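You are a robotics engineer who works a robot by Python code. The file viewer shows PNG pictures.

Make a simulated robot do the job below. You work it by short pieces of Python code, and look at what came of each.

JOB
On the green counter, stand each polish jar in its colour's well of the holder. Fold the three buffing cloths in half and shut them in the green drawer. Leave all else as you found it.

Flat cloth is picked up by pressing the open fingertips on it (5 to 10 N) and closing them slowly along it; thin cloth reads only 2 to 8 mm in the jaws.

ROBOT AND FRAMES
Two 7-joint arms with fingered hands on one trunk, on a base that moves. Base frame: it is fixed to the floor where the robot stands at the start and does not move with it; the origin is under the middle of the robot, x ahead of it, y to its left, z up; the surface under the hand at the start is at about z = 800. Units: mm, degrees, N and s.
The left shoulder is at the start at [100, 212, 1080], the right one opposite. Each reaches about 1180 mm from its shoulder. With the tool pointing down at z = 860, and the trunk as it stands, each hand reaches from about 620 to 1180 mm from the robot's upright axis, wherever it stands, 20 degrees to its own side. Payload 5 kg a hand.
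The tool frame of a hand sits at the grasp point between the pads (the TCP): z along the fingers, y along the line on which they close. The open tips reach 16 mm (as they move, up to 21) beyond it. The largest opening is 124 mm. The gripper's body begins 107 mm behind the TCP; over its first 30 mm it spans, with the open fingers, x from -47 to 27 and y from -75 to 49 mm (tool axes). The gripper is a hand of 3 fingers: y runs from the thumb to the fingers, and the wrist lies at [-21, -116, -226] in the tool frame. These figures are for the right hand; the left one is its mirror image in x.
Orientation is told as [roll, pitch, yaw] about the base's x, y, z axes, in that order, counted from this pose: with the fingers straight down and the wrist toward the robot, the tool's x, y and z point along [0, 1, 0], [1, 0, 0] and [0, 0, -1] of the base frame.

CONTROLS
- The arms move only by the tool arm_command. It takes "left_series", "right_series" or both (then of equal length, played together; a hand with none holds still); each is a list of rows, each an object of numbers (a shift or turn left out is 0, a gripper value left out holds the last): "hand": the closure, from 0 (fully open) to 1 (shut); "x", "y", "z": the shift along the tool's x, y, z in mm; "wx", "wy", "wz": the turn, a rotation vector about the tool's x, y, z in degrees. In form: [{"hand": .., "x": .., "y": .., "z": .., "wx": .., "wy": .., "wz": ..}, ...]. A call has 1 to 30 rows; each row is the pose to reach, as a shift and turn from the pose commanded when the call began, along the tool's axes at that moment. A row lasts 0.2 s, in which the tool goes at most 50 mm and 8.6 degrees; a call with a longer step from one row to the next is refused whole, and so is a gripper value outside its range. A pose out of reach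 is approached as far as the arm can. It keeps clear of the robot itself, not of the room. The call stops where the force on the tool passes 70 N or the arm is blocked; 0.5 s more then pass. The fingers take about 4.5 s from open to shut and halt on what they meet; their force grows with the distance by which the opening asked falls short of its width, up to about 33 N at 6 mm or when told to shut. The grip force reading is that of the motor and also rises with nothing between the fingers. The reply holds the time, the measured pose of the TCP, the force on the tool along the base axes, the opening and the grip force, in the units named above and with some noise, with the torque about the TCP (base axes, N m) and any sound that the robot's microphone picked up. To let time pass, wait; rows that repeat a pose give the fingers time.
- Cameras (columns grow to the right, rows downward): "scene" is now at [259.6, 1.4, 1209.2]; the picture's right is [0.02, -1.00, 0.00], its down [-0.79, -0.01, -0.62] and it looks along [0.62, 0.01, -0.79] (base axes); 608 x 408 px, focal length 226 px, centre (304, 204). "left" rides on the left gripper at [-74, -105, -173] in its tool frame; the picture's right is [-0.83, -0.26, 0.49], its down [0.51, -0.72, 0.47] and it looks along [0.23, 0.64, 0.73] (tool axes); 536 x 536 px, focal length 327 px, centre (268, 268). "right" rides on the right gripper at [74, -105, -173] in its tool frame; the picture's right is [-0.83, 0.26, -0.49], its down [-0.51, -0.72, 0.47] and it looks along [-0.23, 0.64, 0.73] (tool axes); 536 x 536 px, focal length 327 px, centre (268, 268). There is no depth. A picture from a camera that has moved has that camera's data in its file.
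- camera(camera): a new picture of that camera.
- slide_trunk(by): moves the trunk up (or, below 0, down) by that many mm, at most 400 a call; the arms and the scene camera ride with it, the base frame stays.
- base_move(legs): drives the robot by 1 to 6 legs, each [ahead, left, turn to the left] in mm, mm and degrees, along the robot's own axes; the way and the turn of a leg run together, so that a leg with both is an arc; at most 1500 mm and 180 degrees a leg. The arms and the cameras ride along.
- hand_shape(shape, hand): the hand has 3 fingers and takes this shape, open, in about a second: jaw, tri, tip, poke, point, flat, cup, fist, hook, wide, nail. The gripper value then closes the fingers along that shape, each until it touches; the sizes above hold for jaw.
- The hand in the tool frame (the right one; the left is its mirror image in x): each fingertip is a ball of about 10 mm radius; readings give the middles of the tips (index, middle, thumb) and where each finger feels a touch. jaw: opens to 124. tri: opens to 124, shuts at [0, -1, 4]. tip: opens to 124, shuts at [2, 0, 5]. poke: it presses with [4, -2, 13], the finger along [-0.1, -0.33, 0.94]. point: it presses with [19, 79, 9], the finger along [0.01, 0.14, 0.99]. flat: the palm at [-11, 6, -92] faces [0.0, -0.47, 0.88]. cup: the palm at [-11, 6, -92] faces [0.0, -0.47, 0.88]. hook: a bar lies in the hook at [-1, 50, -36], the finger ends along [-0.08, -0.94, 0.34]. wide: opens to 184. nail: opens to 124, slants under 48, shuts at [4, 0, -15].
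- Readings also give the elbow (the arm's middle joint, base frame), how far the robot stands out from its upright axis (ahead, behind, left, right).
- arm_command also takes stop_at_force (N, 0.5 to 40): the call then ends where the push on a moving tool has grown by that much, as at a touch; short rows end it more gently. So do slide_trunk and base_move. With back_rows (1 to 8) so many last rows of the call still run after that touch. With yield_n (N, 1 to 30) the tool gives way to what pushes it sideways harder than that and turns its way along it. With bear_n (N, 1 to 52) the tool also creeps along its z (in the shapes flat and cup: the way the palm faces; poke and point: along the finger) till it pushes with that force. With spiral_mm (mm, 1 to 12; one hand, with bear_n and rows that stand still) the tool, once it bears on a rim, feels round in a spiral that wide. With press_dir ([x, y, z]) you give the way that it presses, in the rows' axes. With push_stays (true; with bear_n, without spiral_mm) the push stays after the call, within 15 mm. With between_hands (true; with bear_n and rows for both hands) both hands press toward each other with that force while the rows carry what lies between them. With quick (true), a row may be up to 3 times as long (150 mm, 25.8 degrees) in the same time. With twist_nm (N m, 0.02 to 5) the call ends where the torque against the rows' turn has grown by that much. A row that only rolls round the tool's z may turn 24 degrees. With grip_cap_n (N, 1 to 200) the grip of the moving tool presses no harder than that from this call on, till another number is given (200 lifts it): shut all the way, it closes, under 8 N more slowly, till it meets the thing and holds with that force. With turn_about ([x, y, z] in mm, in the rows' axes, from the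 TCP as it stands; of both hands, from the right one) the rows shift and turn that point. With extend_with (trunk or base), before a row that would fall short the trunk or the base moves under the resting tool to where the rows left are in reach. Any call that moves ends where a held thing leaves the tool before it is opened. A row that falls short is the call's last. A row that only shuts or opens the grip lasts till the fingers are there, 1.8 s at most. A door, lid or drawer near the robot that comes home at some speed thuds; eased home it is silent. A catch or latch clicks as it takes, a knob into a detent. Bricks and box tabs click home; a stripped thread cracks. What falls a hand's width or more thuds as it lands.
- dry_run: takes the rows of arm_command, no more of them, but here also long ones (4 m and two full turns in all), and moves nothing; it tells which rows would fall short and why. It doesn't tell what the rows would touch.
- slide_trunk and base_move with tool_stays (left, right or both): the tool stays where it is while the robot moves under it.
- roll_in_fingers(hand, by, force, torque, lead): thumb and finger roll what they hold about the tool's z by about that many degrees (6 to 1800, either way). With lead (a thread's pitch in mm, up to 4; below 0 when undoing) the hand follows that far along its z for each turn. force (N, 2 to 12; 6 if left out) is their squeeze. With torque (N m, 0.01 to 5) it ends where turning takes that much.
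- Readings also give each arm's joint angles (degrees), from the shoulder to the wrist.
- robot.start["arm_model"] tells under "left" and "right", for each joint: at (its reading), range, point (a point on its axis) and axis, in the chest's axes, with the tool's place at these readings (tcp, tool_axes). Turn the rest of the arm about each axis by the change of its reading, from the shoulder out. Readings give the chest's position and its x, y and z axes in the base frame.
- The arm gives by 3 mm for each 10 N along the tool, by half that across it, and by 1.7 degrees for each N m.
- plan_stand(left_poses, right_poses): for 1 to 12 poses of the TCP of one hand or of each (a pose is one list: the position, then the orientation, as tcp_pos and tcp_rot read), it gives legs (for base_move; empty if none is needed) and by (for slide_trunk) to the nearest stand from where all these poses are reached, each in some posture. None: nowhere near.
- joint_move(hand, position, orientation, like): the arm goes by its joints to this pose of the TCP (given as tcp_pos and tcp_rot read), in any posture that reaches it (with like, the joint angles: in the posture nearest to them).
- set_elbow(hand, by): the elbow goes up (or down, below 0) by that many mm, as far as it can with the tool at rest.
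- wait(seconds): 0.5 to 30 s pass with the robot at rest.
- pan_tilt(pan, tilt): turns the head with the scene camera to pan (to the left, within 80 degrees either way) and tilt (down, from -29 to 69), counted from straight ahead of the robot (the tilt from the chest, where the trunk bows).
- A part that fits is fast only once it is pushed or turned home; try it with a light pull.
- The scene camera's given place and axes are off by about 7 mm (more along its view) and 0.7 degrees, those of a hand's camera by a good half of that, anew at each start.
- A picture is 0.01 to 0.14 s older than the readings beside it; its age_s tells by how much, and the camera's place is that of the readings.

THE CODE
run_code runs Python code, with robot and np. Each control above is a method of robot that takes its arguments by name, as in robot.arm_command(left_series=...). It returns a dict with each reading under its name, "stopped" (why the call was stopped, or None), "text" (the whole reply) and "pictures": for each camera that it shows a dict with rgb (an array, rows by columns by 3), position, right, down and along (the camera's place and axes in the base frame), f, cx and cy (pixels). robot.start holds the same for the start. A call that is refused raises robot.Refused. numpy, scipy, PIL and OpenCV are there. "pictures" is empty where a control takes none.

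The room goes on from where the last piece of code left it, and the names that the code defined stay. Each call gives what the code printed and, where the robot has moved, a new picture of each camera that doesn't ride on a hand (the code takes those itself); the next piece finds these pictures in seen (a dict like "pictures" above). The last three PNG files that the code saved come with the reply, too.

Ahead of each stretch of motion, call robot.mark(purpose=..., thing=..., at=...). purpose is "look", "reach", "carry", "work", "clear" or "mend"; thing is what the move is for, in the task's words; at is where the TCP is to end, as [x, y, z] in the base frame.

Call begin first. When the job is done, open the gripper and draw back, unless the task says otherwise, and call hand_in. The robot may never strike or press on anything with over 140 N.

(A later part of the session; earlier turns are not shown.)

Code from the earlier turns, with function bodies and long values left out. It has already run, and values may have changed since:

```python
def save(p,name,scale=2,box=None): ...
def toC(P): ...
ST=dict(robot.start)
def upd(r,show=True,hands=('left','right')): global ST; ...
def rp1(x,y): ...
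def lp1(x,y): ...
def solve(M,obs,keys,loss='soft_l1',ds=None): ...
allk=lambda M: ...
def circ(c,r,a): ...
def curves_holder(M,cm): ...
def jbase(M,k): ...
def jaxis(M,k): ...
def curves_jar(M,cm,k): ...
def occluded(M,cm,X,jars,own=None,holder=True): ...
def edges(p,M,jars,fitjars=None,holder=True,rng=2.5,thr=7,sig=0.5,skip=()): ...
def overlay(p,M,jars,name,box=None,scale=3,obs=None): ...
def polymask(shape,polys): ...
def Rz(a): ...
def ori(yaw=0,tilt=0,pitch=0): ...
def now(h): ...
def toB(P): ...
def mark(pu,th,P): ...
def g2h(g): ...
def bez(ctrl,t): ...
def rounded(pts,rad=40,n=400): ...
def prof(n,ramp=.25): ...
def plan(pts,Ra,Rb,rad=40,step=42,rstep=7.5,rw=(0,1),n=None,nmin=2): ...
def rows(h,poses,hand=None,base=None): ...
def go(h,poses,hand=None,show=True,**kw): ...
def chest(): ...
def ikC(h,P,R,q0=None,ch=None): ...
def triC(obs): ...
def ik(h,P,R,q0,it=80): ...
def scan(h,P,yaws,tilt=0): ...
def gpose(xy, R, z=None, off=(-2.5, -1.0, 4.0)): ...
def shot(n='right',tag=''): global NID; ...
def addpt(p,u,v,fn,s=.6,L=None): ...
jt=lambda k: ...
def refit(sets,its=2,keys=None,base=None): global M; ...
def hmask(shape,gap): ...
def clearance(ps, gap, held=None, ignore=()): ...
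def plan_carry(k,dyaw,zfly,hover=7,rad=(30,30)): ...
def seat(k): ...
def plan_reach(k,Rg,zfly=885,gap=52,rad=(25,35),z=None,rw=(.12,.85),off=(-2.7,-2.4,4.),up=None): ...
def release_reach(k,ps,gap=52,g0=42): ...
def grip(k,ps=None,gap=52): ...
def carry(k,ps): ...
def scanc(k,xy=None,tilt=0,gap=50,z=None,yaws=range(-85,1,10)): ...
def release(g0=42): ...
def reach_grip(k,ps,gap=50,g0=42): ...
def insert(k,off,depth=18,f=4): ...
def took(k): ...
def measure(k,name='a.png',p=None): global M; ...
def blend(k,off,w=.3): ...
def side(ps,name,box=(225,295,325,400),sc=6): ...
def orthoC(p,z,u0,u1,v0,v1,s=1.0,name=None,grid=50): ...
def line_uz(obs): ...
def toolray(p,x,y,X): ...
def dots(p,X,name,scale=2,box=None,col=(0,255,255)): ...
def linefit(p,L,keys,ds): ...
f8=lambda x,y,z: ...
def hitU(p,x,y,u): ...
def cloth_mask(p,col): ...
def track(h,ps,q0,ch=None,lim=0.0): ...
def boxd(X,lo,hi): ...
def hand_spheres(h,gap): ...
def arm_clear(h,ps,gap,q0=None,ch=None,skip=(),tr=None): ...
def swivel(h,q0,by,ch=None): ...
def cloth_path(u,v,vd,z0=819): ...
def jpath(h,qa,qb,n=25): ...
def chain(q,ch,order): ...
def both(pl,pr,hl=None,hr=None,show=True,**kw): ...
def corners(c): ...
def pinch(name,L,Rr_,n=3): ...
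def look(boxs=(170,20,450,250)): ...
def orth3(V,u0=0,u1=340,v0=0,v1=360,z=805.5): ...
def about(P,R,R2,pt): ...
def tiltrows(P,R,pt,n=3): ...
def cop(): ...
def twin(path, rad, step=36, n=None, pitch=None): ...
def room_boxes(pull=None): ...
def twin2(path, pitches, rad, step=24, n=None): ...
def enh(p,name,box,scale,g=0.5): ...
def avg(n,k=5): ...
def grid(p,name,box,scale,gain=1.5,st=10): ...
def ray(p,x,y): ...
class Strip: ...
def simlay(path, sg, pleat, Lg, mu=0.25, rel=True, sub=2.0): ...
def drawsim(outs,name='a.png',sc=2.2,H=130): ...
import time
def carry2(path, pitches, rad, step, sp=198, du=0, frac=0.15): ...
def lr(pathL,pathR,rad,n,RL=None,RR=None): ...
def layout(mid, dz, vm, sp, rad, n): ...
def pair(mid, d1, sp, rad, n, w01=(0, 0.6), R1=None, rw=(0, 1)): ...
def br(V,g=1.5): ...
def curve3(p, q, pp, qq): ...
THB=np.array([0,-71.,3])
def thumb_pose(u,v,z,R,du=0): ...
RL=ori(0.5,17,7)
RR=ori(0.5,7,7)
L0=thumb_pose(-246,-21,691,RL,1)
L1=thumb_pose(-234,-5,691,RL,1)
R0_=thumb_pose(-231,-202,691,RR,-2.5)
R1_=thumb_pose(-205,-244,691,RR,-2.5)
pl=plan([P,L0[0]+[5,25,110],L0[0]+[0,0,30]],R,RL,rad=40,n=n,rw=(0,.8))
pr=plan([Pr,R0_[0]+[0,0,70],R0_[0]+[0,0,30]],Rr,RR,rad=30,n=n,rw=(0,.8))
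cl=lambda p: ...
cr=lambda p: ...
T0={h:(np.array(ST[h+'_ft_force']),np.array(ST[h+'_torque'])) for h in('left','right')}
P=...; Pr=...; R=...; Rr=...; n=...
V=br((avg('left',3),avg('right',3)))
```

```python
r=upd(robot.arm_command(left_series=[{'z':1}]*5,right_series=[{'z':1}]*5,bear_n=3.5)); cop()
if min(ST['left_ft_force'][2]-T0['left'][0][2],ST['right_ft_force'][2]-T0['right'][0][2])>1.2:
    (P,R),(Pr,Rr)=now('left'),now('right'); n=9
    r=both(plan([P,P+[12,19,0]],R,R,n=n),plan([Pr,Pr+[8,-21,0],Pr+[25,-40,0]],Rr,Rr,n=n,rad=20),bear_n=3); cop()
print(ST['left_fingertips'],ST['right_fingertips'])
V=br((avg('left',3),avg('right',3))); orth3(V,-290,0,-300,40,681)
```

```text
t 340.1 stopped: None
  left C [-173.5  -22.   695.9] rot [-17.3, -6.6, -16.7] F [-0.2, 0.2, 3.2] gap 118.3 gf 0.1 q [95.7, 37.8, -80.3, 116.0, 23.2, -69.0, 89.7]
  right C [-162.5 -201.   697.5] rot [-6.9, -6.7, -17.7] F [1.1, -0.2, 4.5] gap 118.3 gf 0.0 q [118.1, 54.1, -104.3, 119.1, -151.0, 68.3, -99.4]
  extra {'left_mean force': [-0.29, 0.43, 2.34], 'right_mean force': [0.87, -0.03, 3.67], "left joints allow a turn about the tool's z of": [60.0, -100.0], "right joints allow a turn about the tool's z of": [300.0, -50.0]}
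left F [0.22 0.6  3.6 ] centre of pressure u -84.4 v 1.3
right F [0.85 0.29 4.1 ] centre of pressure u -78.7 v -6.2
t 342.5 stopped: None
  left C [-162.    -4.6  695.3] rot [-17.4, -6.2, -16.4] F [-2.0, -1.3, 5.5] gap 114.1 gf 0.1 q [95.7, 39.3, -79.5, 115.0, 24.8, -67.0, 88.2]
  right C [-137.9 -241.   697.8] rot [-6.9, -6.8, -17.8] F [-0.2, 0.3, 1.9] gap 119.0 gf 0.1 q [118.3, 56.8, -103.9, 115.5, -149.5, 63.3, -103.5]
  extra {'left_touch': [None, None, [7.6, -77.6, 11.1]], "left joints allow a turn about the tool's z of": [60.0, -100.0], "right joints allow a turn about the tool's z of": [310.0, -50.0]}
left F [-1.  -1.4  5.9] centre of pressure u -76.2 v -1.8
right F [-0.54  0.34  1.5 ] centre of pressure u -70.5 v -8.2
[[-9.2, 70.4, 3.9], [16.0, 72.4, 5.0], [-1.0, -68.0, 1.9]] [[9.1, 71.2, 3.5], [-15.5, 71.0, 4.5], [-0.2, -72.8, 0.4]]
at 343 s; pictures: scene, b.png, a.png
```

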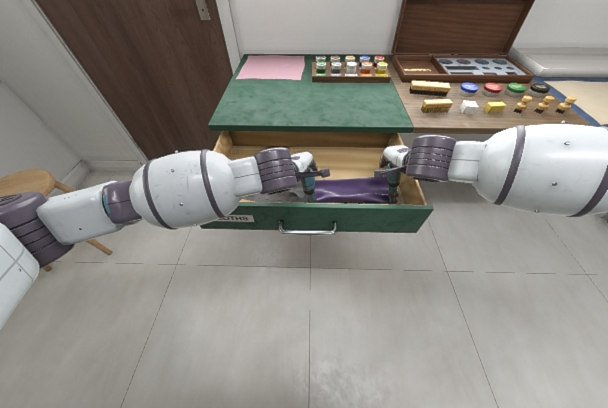

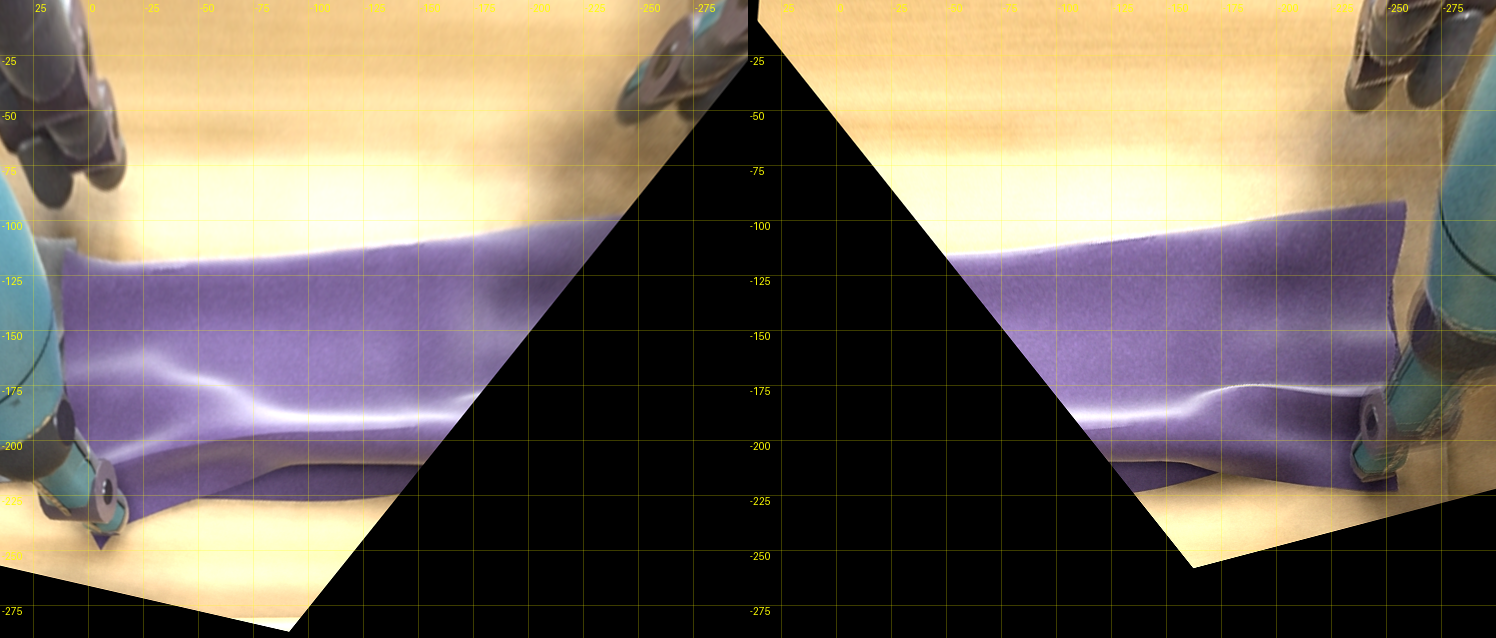

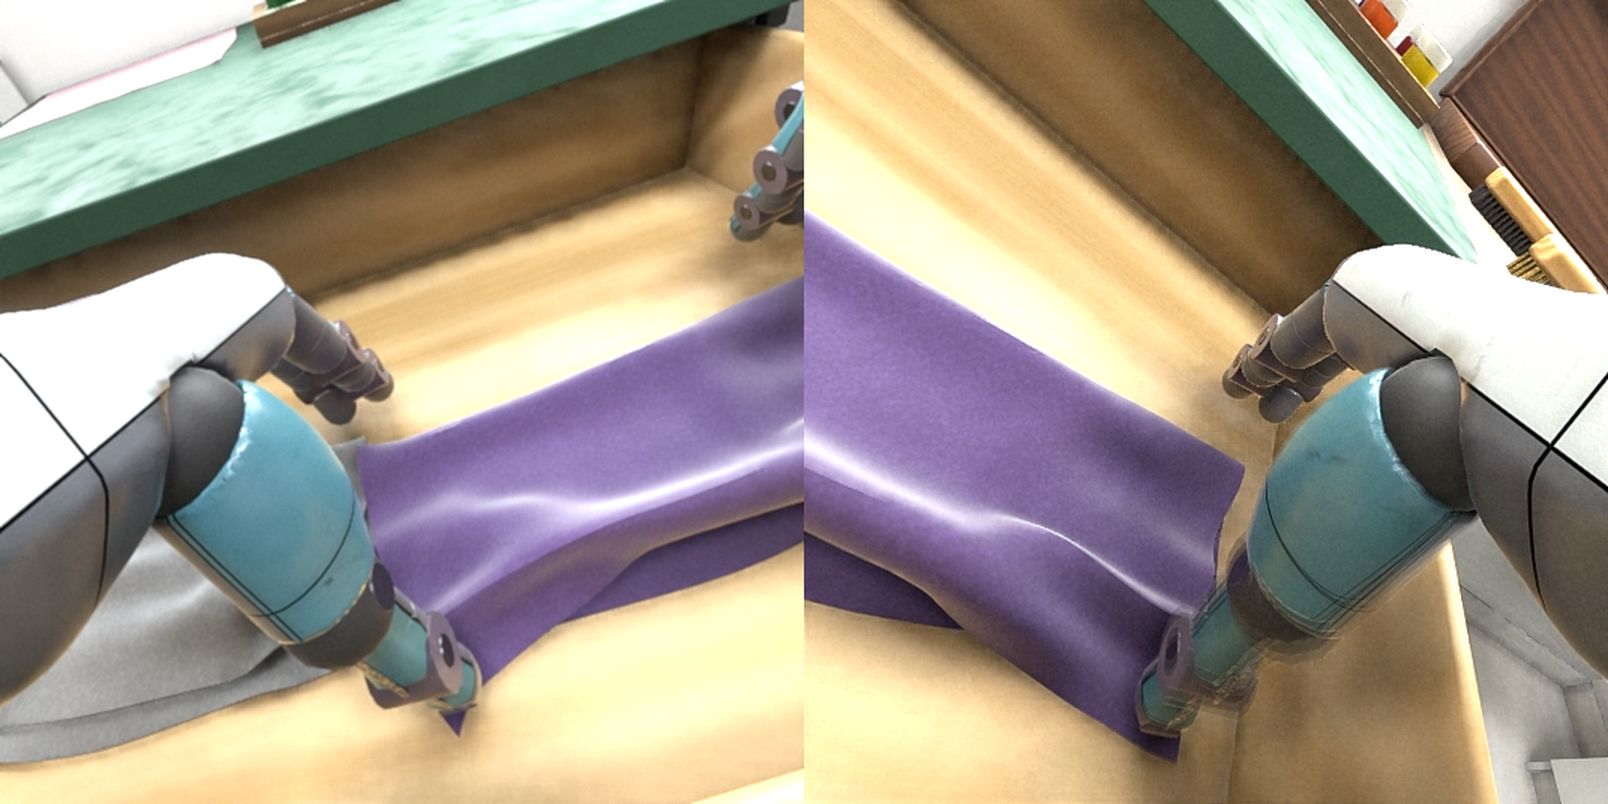

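```python
(P,R),(Pr,Rr)=now('left'),now('right'); n=5
r=both(plan([P,P+[7,10,0]],R,R,n=n),plan([Pr,Pr+[8,-2,0]],Rr,Rr,n=n),bear_n=3.5); cop()
(P,R),(Pr,Rr)=now('left'),now('right'); n=7
mark('clear','purple buffing cloth',np.array([-140,-90,800.]))
r=both(plan([P,P+[0,0,35],np.array([-150,30,800.])],R,ori(.5,6,2),n=n,rad=25,rw=(.2,1)),plan([Pr,Pr+[0,0,35],np.array([-135,-205,800.])],Rr,ori(.5,2,2),n=n,rad=25,rw=(.2,1)),[None]*2+[g2h(42)]*5,[None]*2+[g2h(42)]*5)
V=br((avg('left',3),avg('right',3))); orth3(V,-290,0,-300,40,682); S_=avg('scene',4); grid(S_,'c.png',(200,140,420,215),5,1.4)
```

```text
t 346.7 stopped: None
  left C [-155.2    5.3  696. ] rot [-17.4, -6.4, -16.5] F [-1.4, -0.7, 3.7] gap 113.7 gf 0.1 q [95.7, 40.2, -79.1, 114.4, 25.3, -65.8, 87.2]
  right C [-130.3 -243.1  697.3] rot [-6.9, -6.7, -17.7] F [-0.3, 0.8, 2.8] gap 123.5 gf 0.1 q [118.4, 56.5, -103.7, 114.2, -148.9, 62.6, -104.2]
  extra {'left_touch': [None, None, [7.0, -76.1, 11.2]], "left joints allow a turn about the tool's z of": [60.0, -100.0], "right joints allow a turn about the tool's z of": [310.0, -50.0]}
left F [-0.63 -0.64  4.1 ] centre of pressure u -77.9 v -4.4
right F [-0.8   0.78  2.4 ] centre of pressure u -67.4 v -12.0
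t 348.9 stopped: None
  left C [-149.8   30.2  797.4] rot [-5.6, -2.5, -18.3] F [-0.4, -0.2, -0.2] gap 45.1 gf 0.9 q [107.7, 38.7, -77.5, 115.6, 40.5, -81.4, 77.1]
  right C [-134.7 -205.4  798.5] rot [-2.0, -2.4, -18.1] F [0.4, -0.1, -0.1] gap 45.1 gf 0.0 q [125.7, 56.0, -98.3, 116.5, -132.0, 67.3, -109.7]
  extra {"left joints allow a turn about the tool's z of": [230.0, -100.0], "right joints allow a turn about the tool's z of": [300.0, -40.0]}
at 349 s; pictures: scene, b.png, a.png, c.png
```

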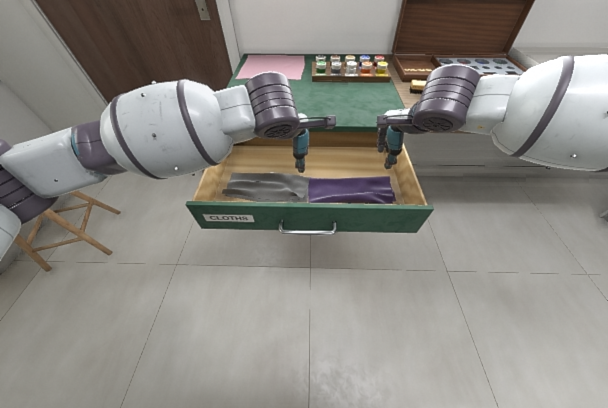

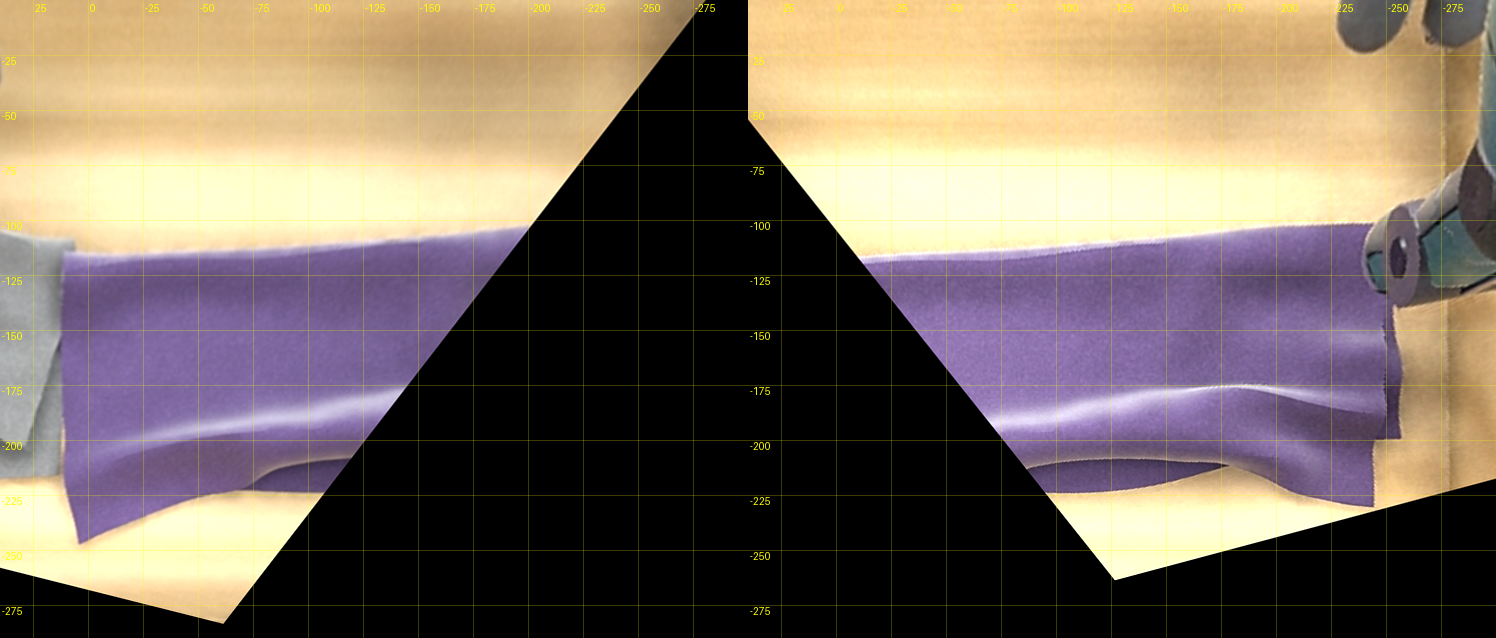

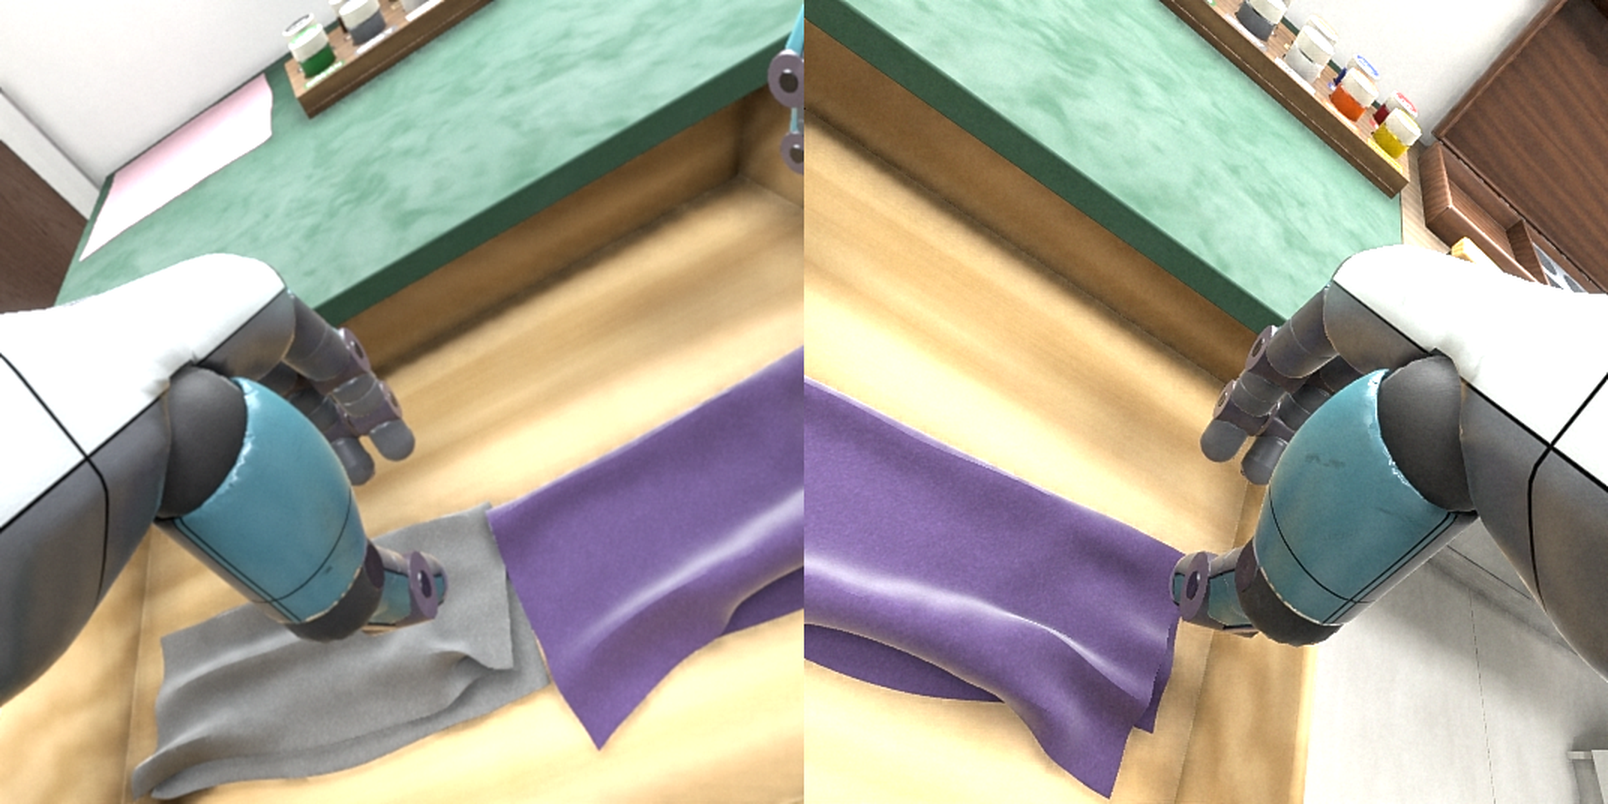

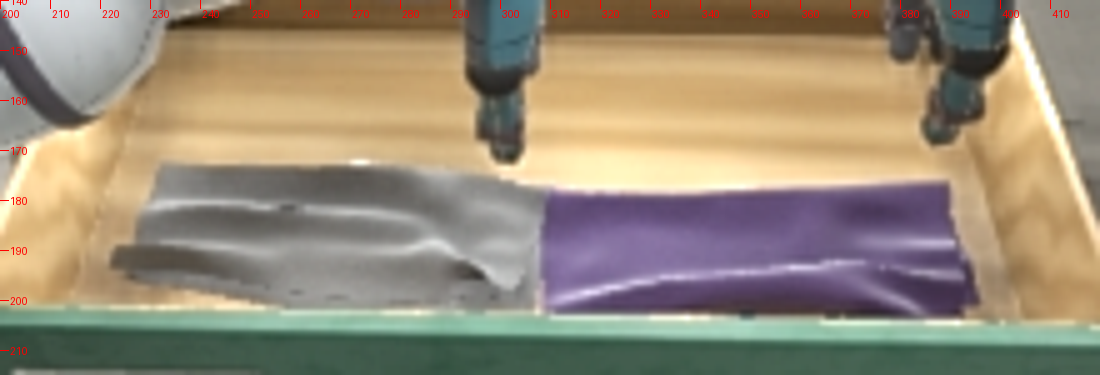

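```python
print(ST['robot x, y, heading'],toC(np.r_[ST['robot x, y, heading'][:2],0]),ST.get('stands out'))
FW=225
TL=np.array([360-FW,291,862.]); TR=np.array([358-FW,87,860.]); Rs=ori(0.5,0,0.25)
pl,pr=lr([[-130,70,870],[20,220,900],TL],[[-118,-160,870],[20,12,900],TR],70,13,Rs,Rs)
print(arm_clear('left',pl,45,skip=('floor',)),arm_clear('right',pr,45,skip=('floor',)))
print(max(np.linalg.norm(a[0]-b[0]) for a,b in zip(pr[:-1],pr[1:])),[round(float(a[0][1]-b[0][1])) for a,b in zip(pl,pr)])
ex_=lambda ps,d:ps+[(ps[-1][0]+d,ps[-1][1])]
print(robot.dry_run(left_series=rows('left',ex_(pl,[20,0,-42])),right_series=rows('right',ex_(pr,[20,0,-42])))['text'][:300])
print(toC(np.array(ST['chest position'])))
```

```text
[-414.3, 329.7, -18.6] [-904.26   -2.91    0.  ] [840.0, 300.0, 570.0, 670.0]
{'hand': (np.float64(42.6), 'hand0-slab row12'), 'arm': (np.float64(145.1), 'arm3-panel row0'), 'margin': 28, 'err': 0, 'el': array([-397.,  458., 1037.]), 'q': array([117.,  35., -72.,  61.,  61., -64.,  27.])} {'hand': (np.float64(40.6), 'hand0-slab row12'), 'arm': (np.float64(193.2), 'arm5-panel row0'), 'margin': 28, 'err': 0, 'el': array([-321., -222., 1092.]), 'q': array([ 127.,    6.,  -92.,   50., -116.,   63., -128.])}
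42.81796093823406 [235, 233, 230, 227, 223, 219, 215, 212, 209, 207, 205, 204, 204]
every row is in reach
left fingertips at the last pose, as now bent (base frame): [[711.0, 248.0, 815.0], [717.0, 272.0, 815.0], [651.0, 278.0, 816.0]]
right fingertips at the last pose, as now bent (base frame): [[648.0, 71.0, 813.0], [640.0, 49.0, 813.0], [585.0, 83.0, 814.0]]
[-819.11   -1.32 1099.4 ]
at 349 s; pictures: scene
```

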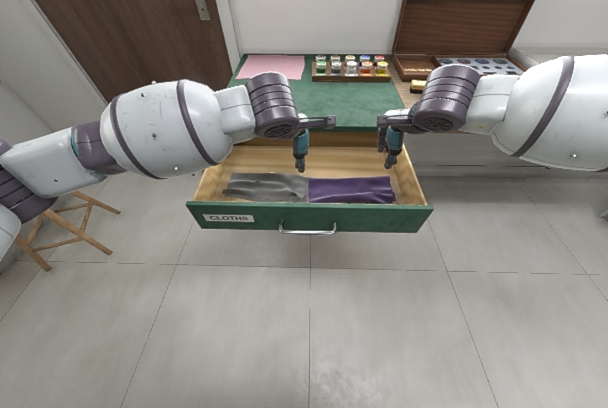

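```python
FW=220; B0=np.array(ST['robot x, y, heading'])
TL=np.array([360-FW,291,858.]); TR=np.array([358-FW,87,856.])
pl,pr=lr([[-130,70,870],[20,220,895],TL],[[-118,-160,870],[20,12,895],TR],70,14,Rs,Rs)
mark('reach','pink buffing cloth',np.array([360,189,821.]))
r=both(pl,pr,g2h(42),g2h(42))
r=upd(robot.base_move(legs=[[FW,0,0]])); print(ST['robot x, y, heading'],toC(np.r_[ST['robot x, y, heading'][:2],0]))
print(ST['left_fingertips'],ST['right_fingertips'])
V=(avg('left',2),avg('right',2)); orth3(V,270,630,-10,350)
```

```text
t 352.2 stopped: None
  left C [137.8 292.6 858.1] rot [-0.2, -0.5, -18.3] F [-0.8, 0.1, -0.1] gap 43.0 gf 0.1 q [117.0, 34.4, -71.7, 60.5, 60.9, -63.4, 27.0]
  right C [138.   86.7 855.9] rot [0.1, -0.3, -18.3] F [0.2, -0.3, -0.1] gap 41.6 gf 0.0 q [126.6, 5.3, -92.2, 48.7, -116.1, 62.7, -129.4]
  extra {"left joints allow a turn about the tool's z of": [60.0, -70.0], "right joints allow a turn about the tool's z of": [40.0, -30.0]}
t 354.6 stopped: None
  left C [359.1 300.5 858.6] rot [-0.1, -0.4, -17.9] F [-0.6, -0.1, -0.1] gap 43.0 gf 0.0 q [117.0, 34.3, -71.7, 60.4, 60.9, -63.5, 26.9]
  right C [360.7  94.6 856.4] rot [0.1, -0.2, -17.9] F [0.2, 0.0, 0.0] gap 41.6 gf 0.0 q [126.6, 5.2, -92.1, 48.5, -115.9, 62.7, -129.7]
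[-200.2, 261.7, -18.1] [-679.67    1.91    0.  ]
[[-9.0, 30.1, 5.0], [15.3, 31.1, 4.9], [-0.7, -31.0, 2.9]] [[8.3, 30.6, 4.6], [-15.0, 29.7, 4.5], [0.3, -32.2, 3.5]]
at 355 s; pictures: scene, b.png, a.png
```

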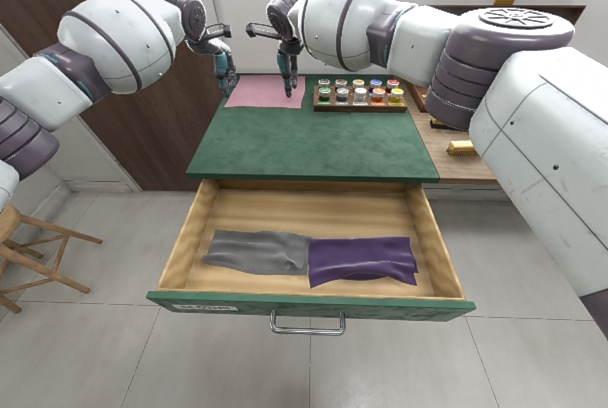

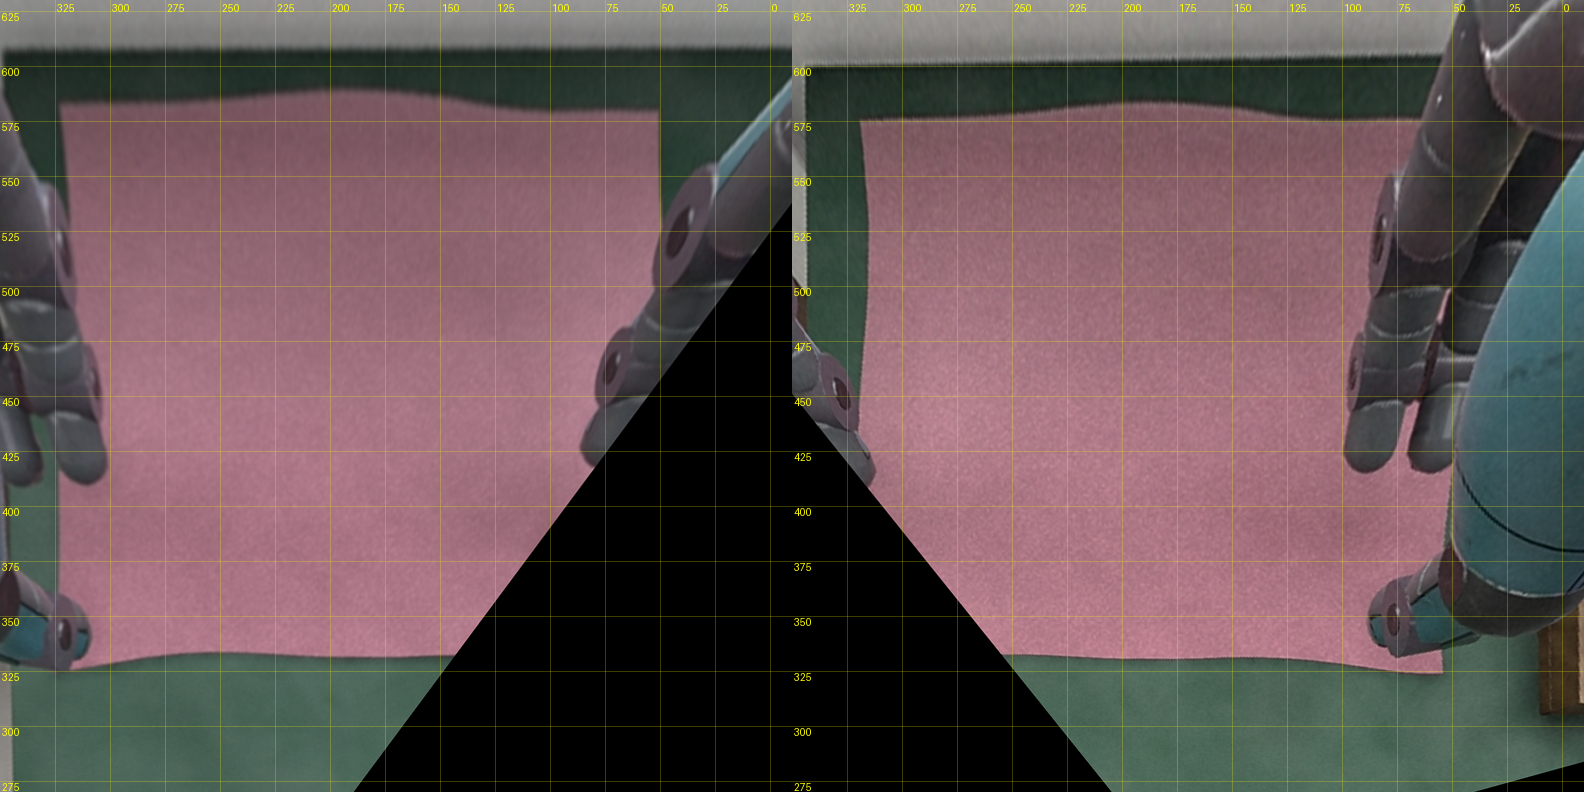

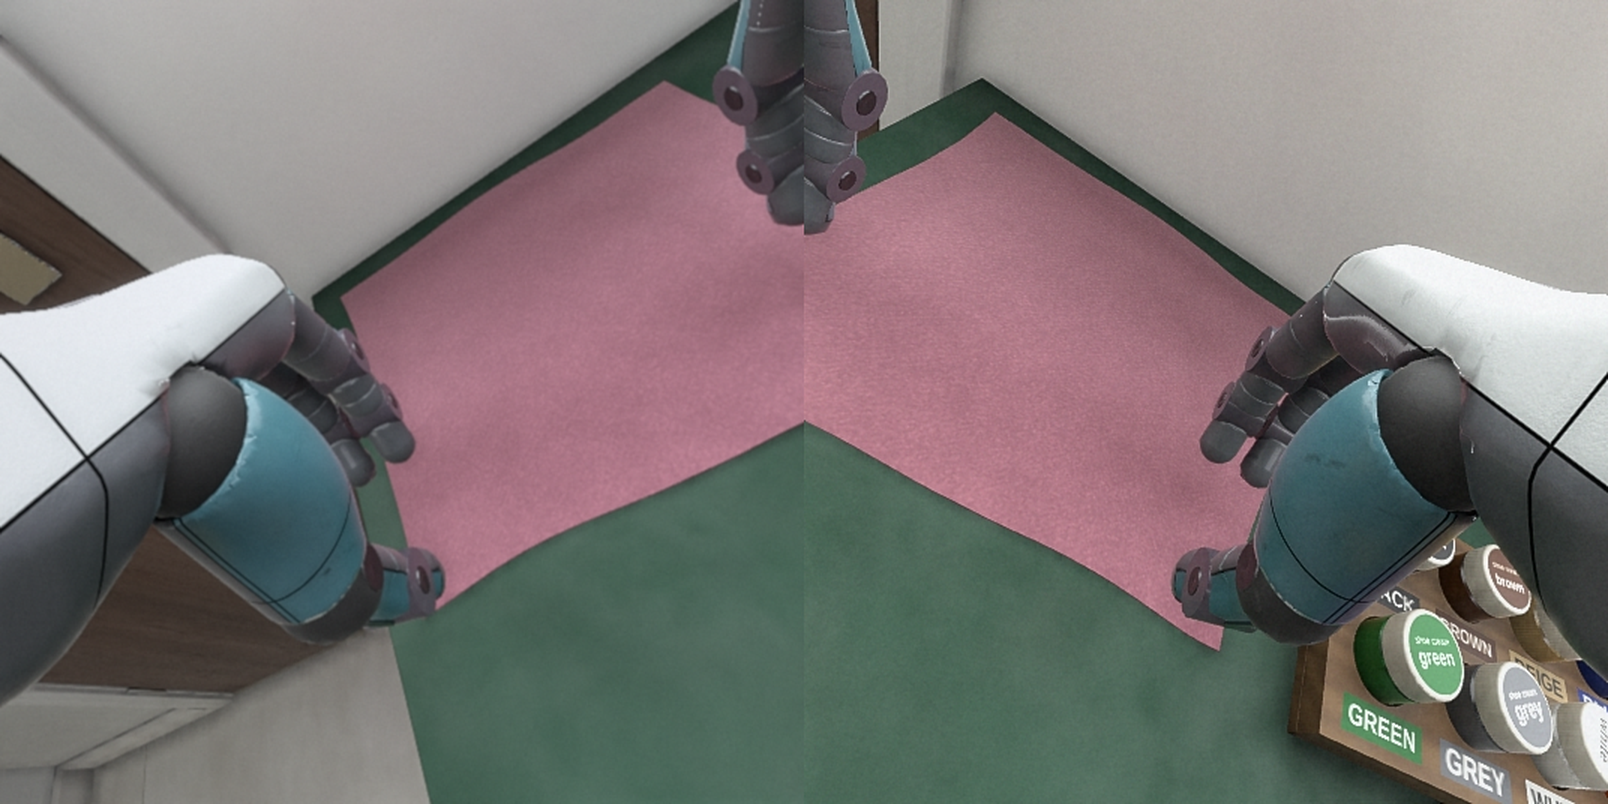

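```python
import inspect
print(now('left'), now('right'))
```

```text
(array([359.06, 300.53, 858.6 ]), array([[-0.02,  1.  ,  0.01],
       [ 1.  ,  0.02, -0.  ],
       [-0.  ,  0.01, -1.  ]])) (array([360.68,  94.61, 856.4 ]), array([[-0.02,  1.  ,  0.  ],
       [ 1.  ,  0.02,  0.  ],
       [ 0.  ,  0.  , -1.  ]]))
at 355 s; pictures: none, as the robot has not moved
```

```python
V=(avg('left',4),avg('right',4))
orth3(br(V,1.2),250,620,20,360)
print(ST['left_joint angles'],ST['right_joint angles'])
print(ST['left_ft_force'],ST['right_ft_force'],ST['left_torque'],ST['right_torque'])
sc=avg('scene',3); save(sc,'c.png',2)
```

```text
[117.0, 34.3, -71.7, 60.4, 60.9, -63.5, 26.9] [126.6, 5.2, -92.1, 48.5, -115.9, 62.7, -129.7]
[-0.6, -0.1, -0.1] [0.2, 0.0, 0.0] [0.01, -0.12, 0.02] [0.01, 0.0, 0.01]
at 355 s; pictures: b.png, a.png, c.png
```

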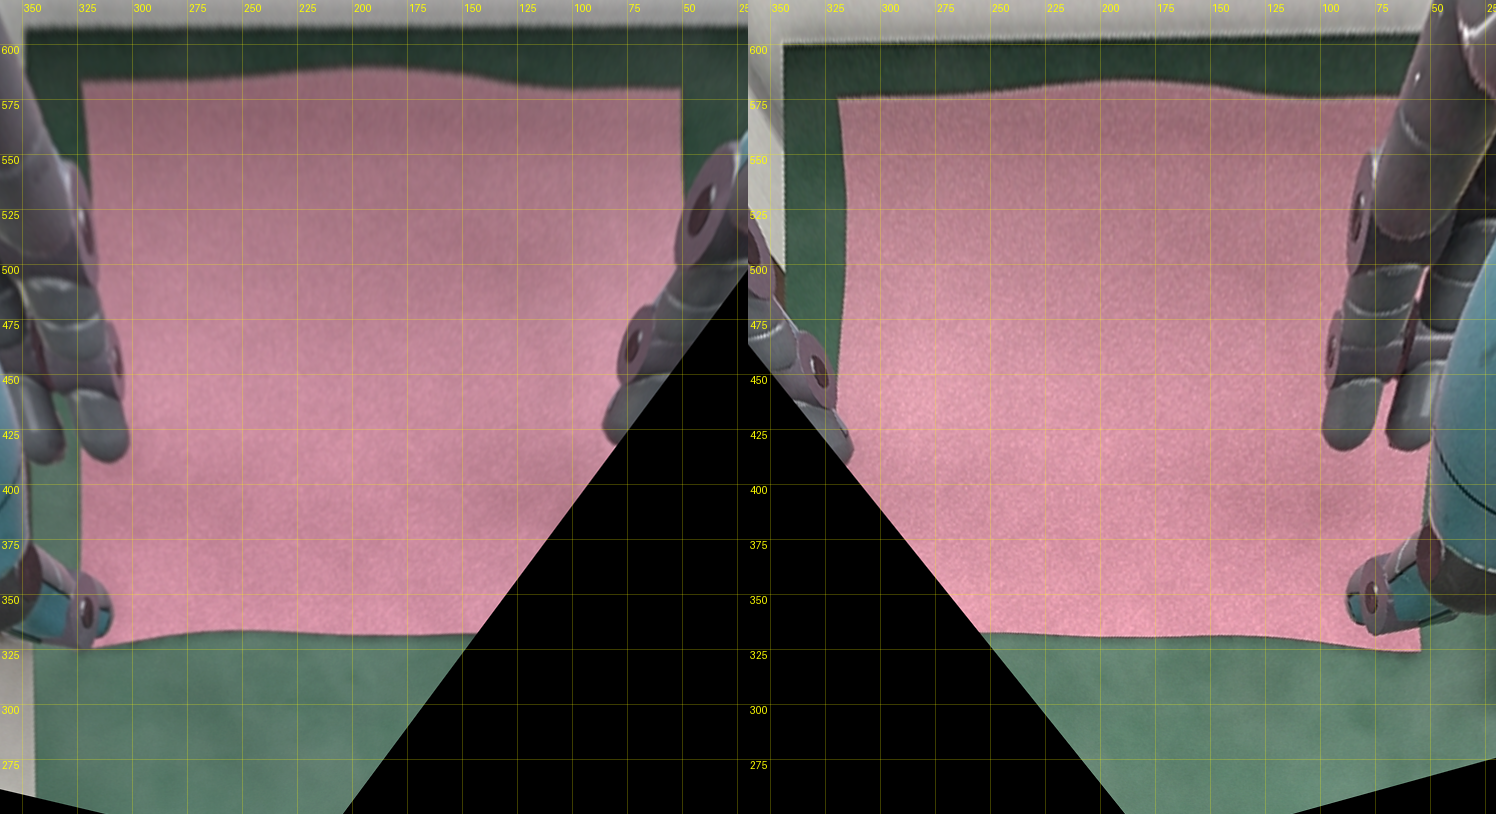

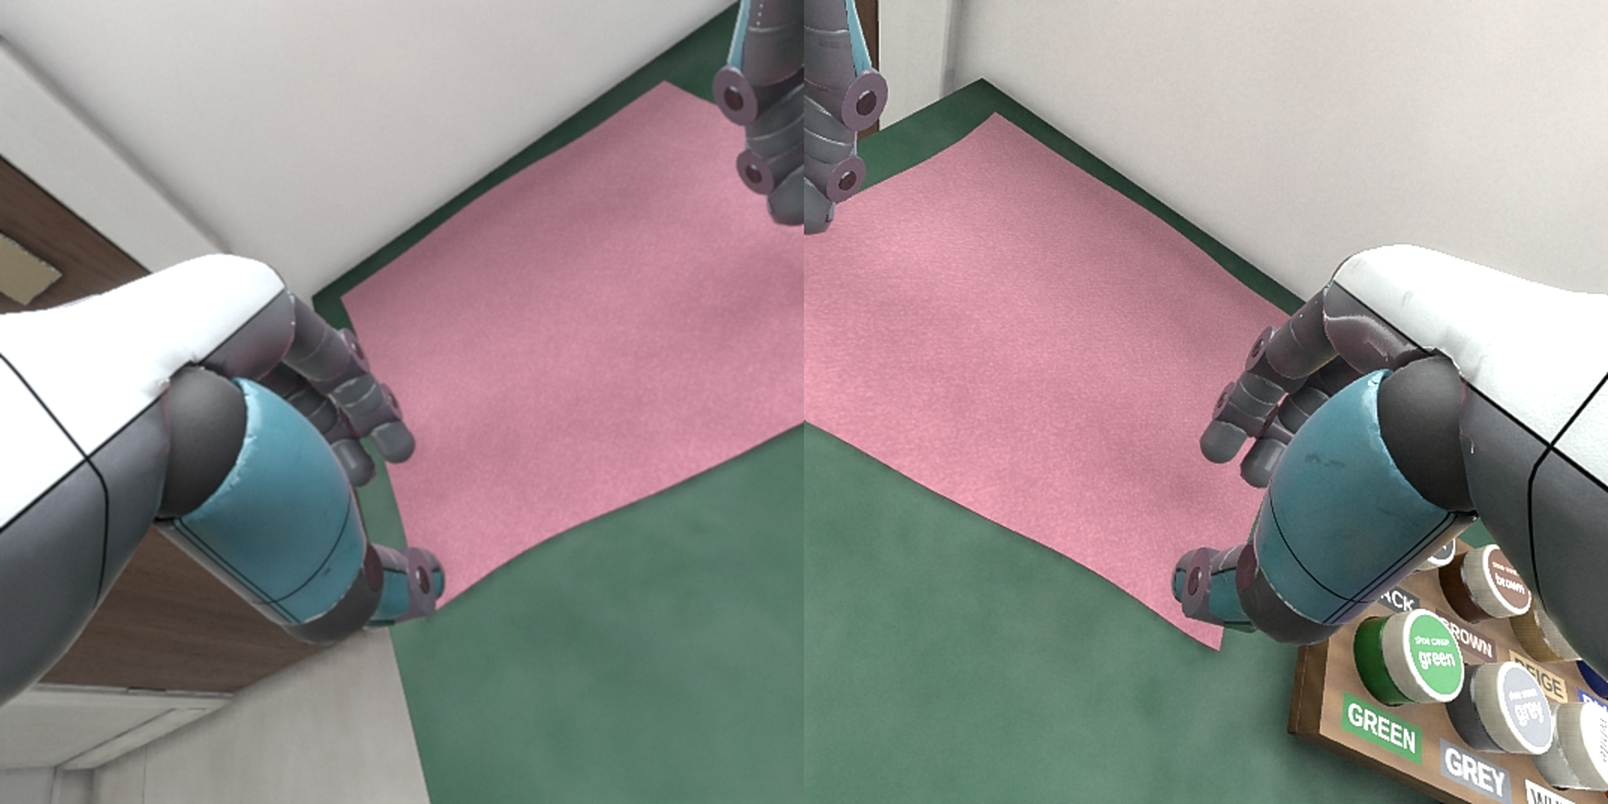

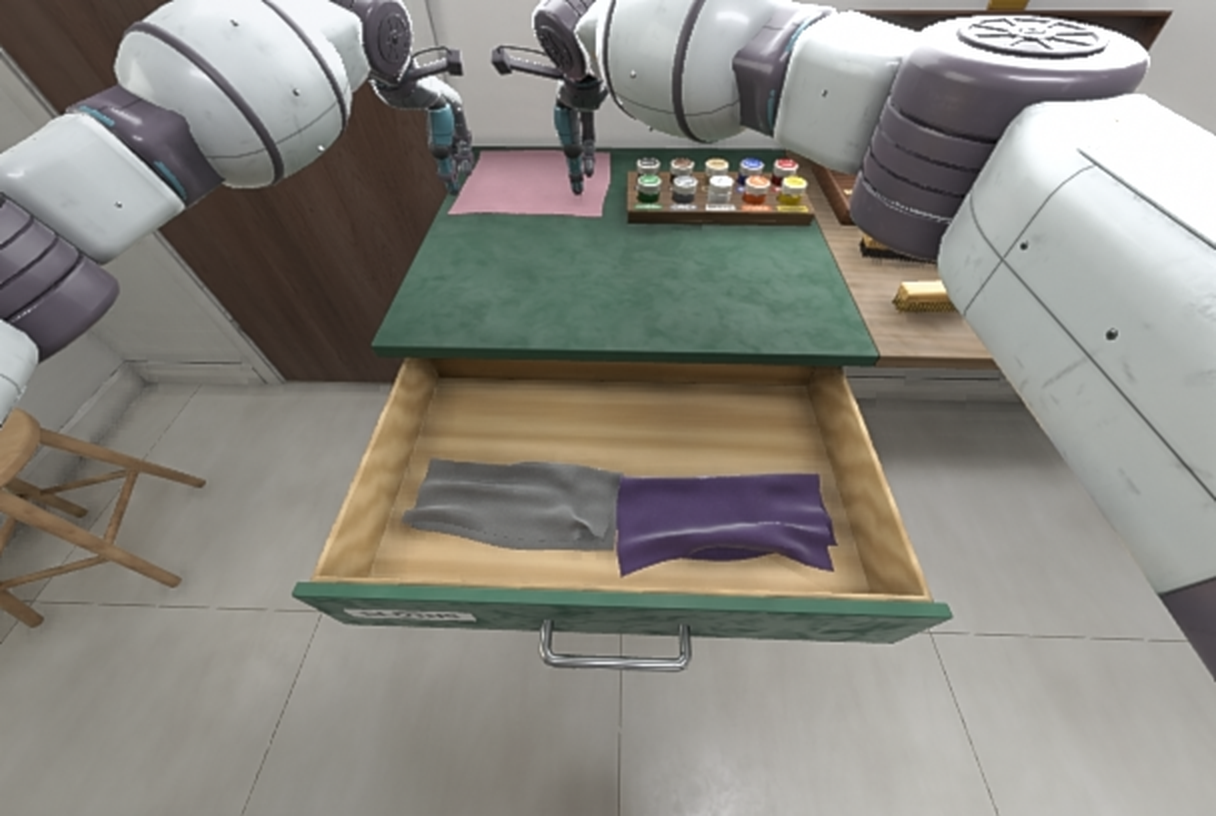

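```python
T0={h:(np.array(ST[h+'_ft_force']),np.array(ST[h+'_torque'])) for h in('left','right')}
mark('reach','pink buffing cloth',np.array([368,292,821.]))
pl,pr=lr([(367,293,842),(368,292,826)],[(362,88,840),(362,87,823.5)],15,5,RL=Rs,RR=Rs)
both(pl,pr)
T0={h:(np.array(ST[h+'_ft_force']),np.array(ST[h+'_torque'])) for h in('left','right')}
r=upd(robot.arm_command(left_series=[dict(z=0)]*7,right_series=[dict(z=0)]*7,bear_n=8))
cop()
print(r['text'])
V=(avg('left',3),avg('right',3))
orth3(br(V,1.2),280,450,20,360)
```

```text
t 356.1 stopped: None
  left C [368.  292.6 825.4] rot [-0.1, -0.3, -18.4] F [-0.8, 0.3, 0.1] gap 43.0 gf 0.1 q [115.1, 32.5, -71.5, 57.7, 60.1, -61.1, 25.9]
  right C [362.4  87.3 823. ] rot [0.1, -0.1, -18.4] F [0.3, 0.0, 0.1] gap 41.6 gf 0.1 q [124.7, 5.6, -93.1, 48.4, -117.1, 61.0, -128.6]
  extra {"left joints allow a turn about the tool's z of": [50.0, -70.0], "right joints allow a turn about the tool's z of": [40.0, -30.0]}
t 358.1 stopped: None
  left C [368.2 290.8 822.7] rot [-0.2, -0.3, -18.5] F [0.6, -0.8, 8.8] gap 40.6 gf 0.0 q [114.8, 32.1, -71.3, 57.1, 60.1, -60.9, 25.6]
  right C [361.8  87.2 819.1] rot [0.2, -0.3, -18.4] F [1.1, 0.2, 8.6] gap 40.9 gf 0.0 q [124.3, 5.5, -93.2, 48.2, -117.3, 60.5, -128.4]
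  extra {'left_mean force': [0.36, -0.28, 5.74], 'right_mean force': [1.18, -0.18, 5.7], 'right_touch': [None, None, [4.6, -37.0, 15.9]], "left joints allow a turn about the tool's z of": [50.0, -70.0], "right joints allow a turn about the tool's z of": [40.0, -30.0]}
left F [ 1.68 -0.59  8.7 ] centre of pressure u -34.5 v 4.8
right F [0.69 0.45 8.5 ] centre of pressure u -18.4 v 5.8
clock: 358.1
left_tcp_pos: [884.8, 196.5, 822.7]
left_tcp_rot: [-0.2, -0.3, -18.5]
left_ft_force: [0.6, -0.8, 8.8]
left_mean force: [0.36, -0.28, 5.74]
left_torque: [0.08, 0.13, 0.0]
left_finger_gap: 40.6
left_finger_force: 0.0
left_shape: jaw
left_fingertips: [[-9.0, 30.1, 5.0], [16.0, 30.7, 4.5], [0.2, -31.1, 4.3]]
left_joint angles: [114.8, 32.1, -71.3, 57.1, 60.1, -60.9, 25.6]
left_elbow: [427.0, 515.9, 1015.0]
right_tcp_pos: [813.0, 5.9, 819.1]
right_tcp_rot: [0.2, -0.3, -18.4]
right_ft_force: [1.1, 0.2, 8.6]
right_mean force: [1.18, -0.18, 5.7]
right_torque: [0.11, 0.16, -0.03]
right_finger_gap: 40.9
right_finger_force: 0.0
right_shape: jaw
right_fingertips: [[8.3, 30.6, 4.6], [-16.3, 30.7, 5.8], [0.0, -31.0, 4.1]]
right_touch: [-, -, [4.6, -37.0, 15.9]]
right_joint angles: [124.3, 5.5, -93.2, 48.2, -117.3, 60.5, -128.4]
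right_elbow: [281.9, -130.0, 1070.0]
left joints allow a turn about the tool's z of: [50.0, -70.0]
right joints allow a turn about the tool's z of: [40.0, -30.0]
trunk travel left (down, up): [-276.0, 288.0]
robot x, y, heading: [-200.1, 261.6, -18.1]
stands out: [1120.0, 300.0, 520.0, 310.0]
chest position: [-122.9, 234.4, 1099.0]
chest axes: [[0.7693, -0.2501, -0.5879], [0.3094, 0.9509, 0.0004], [0.559, -0.1822, 0.8089]]
head pan, tilt: [1.0, 52.0]
at 358 s; pictures: scene, b.png, a.png
```

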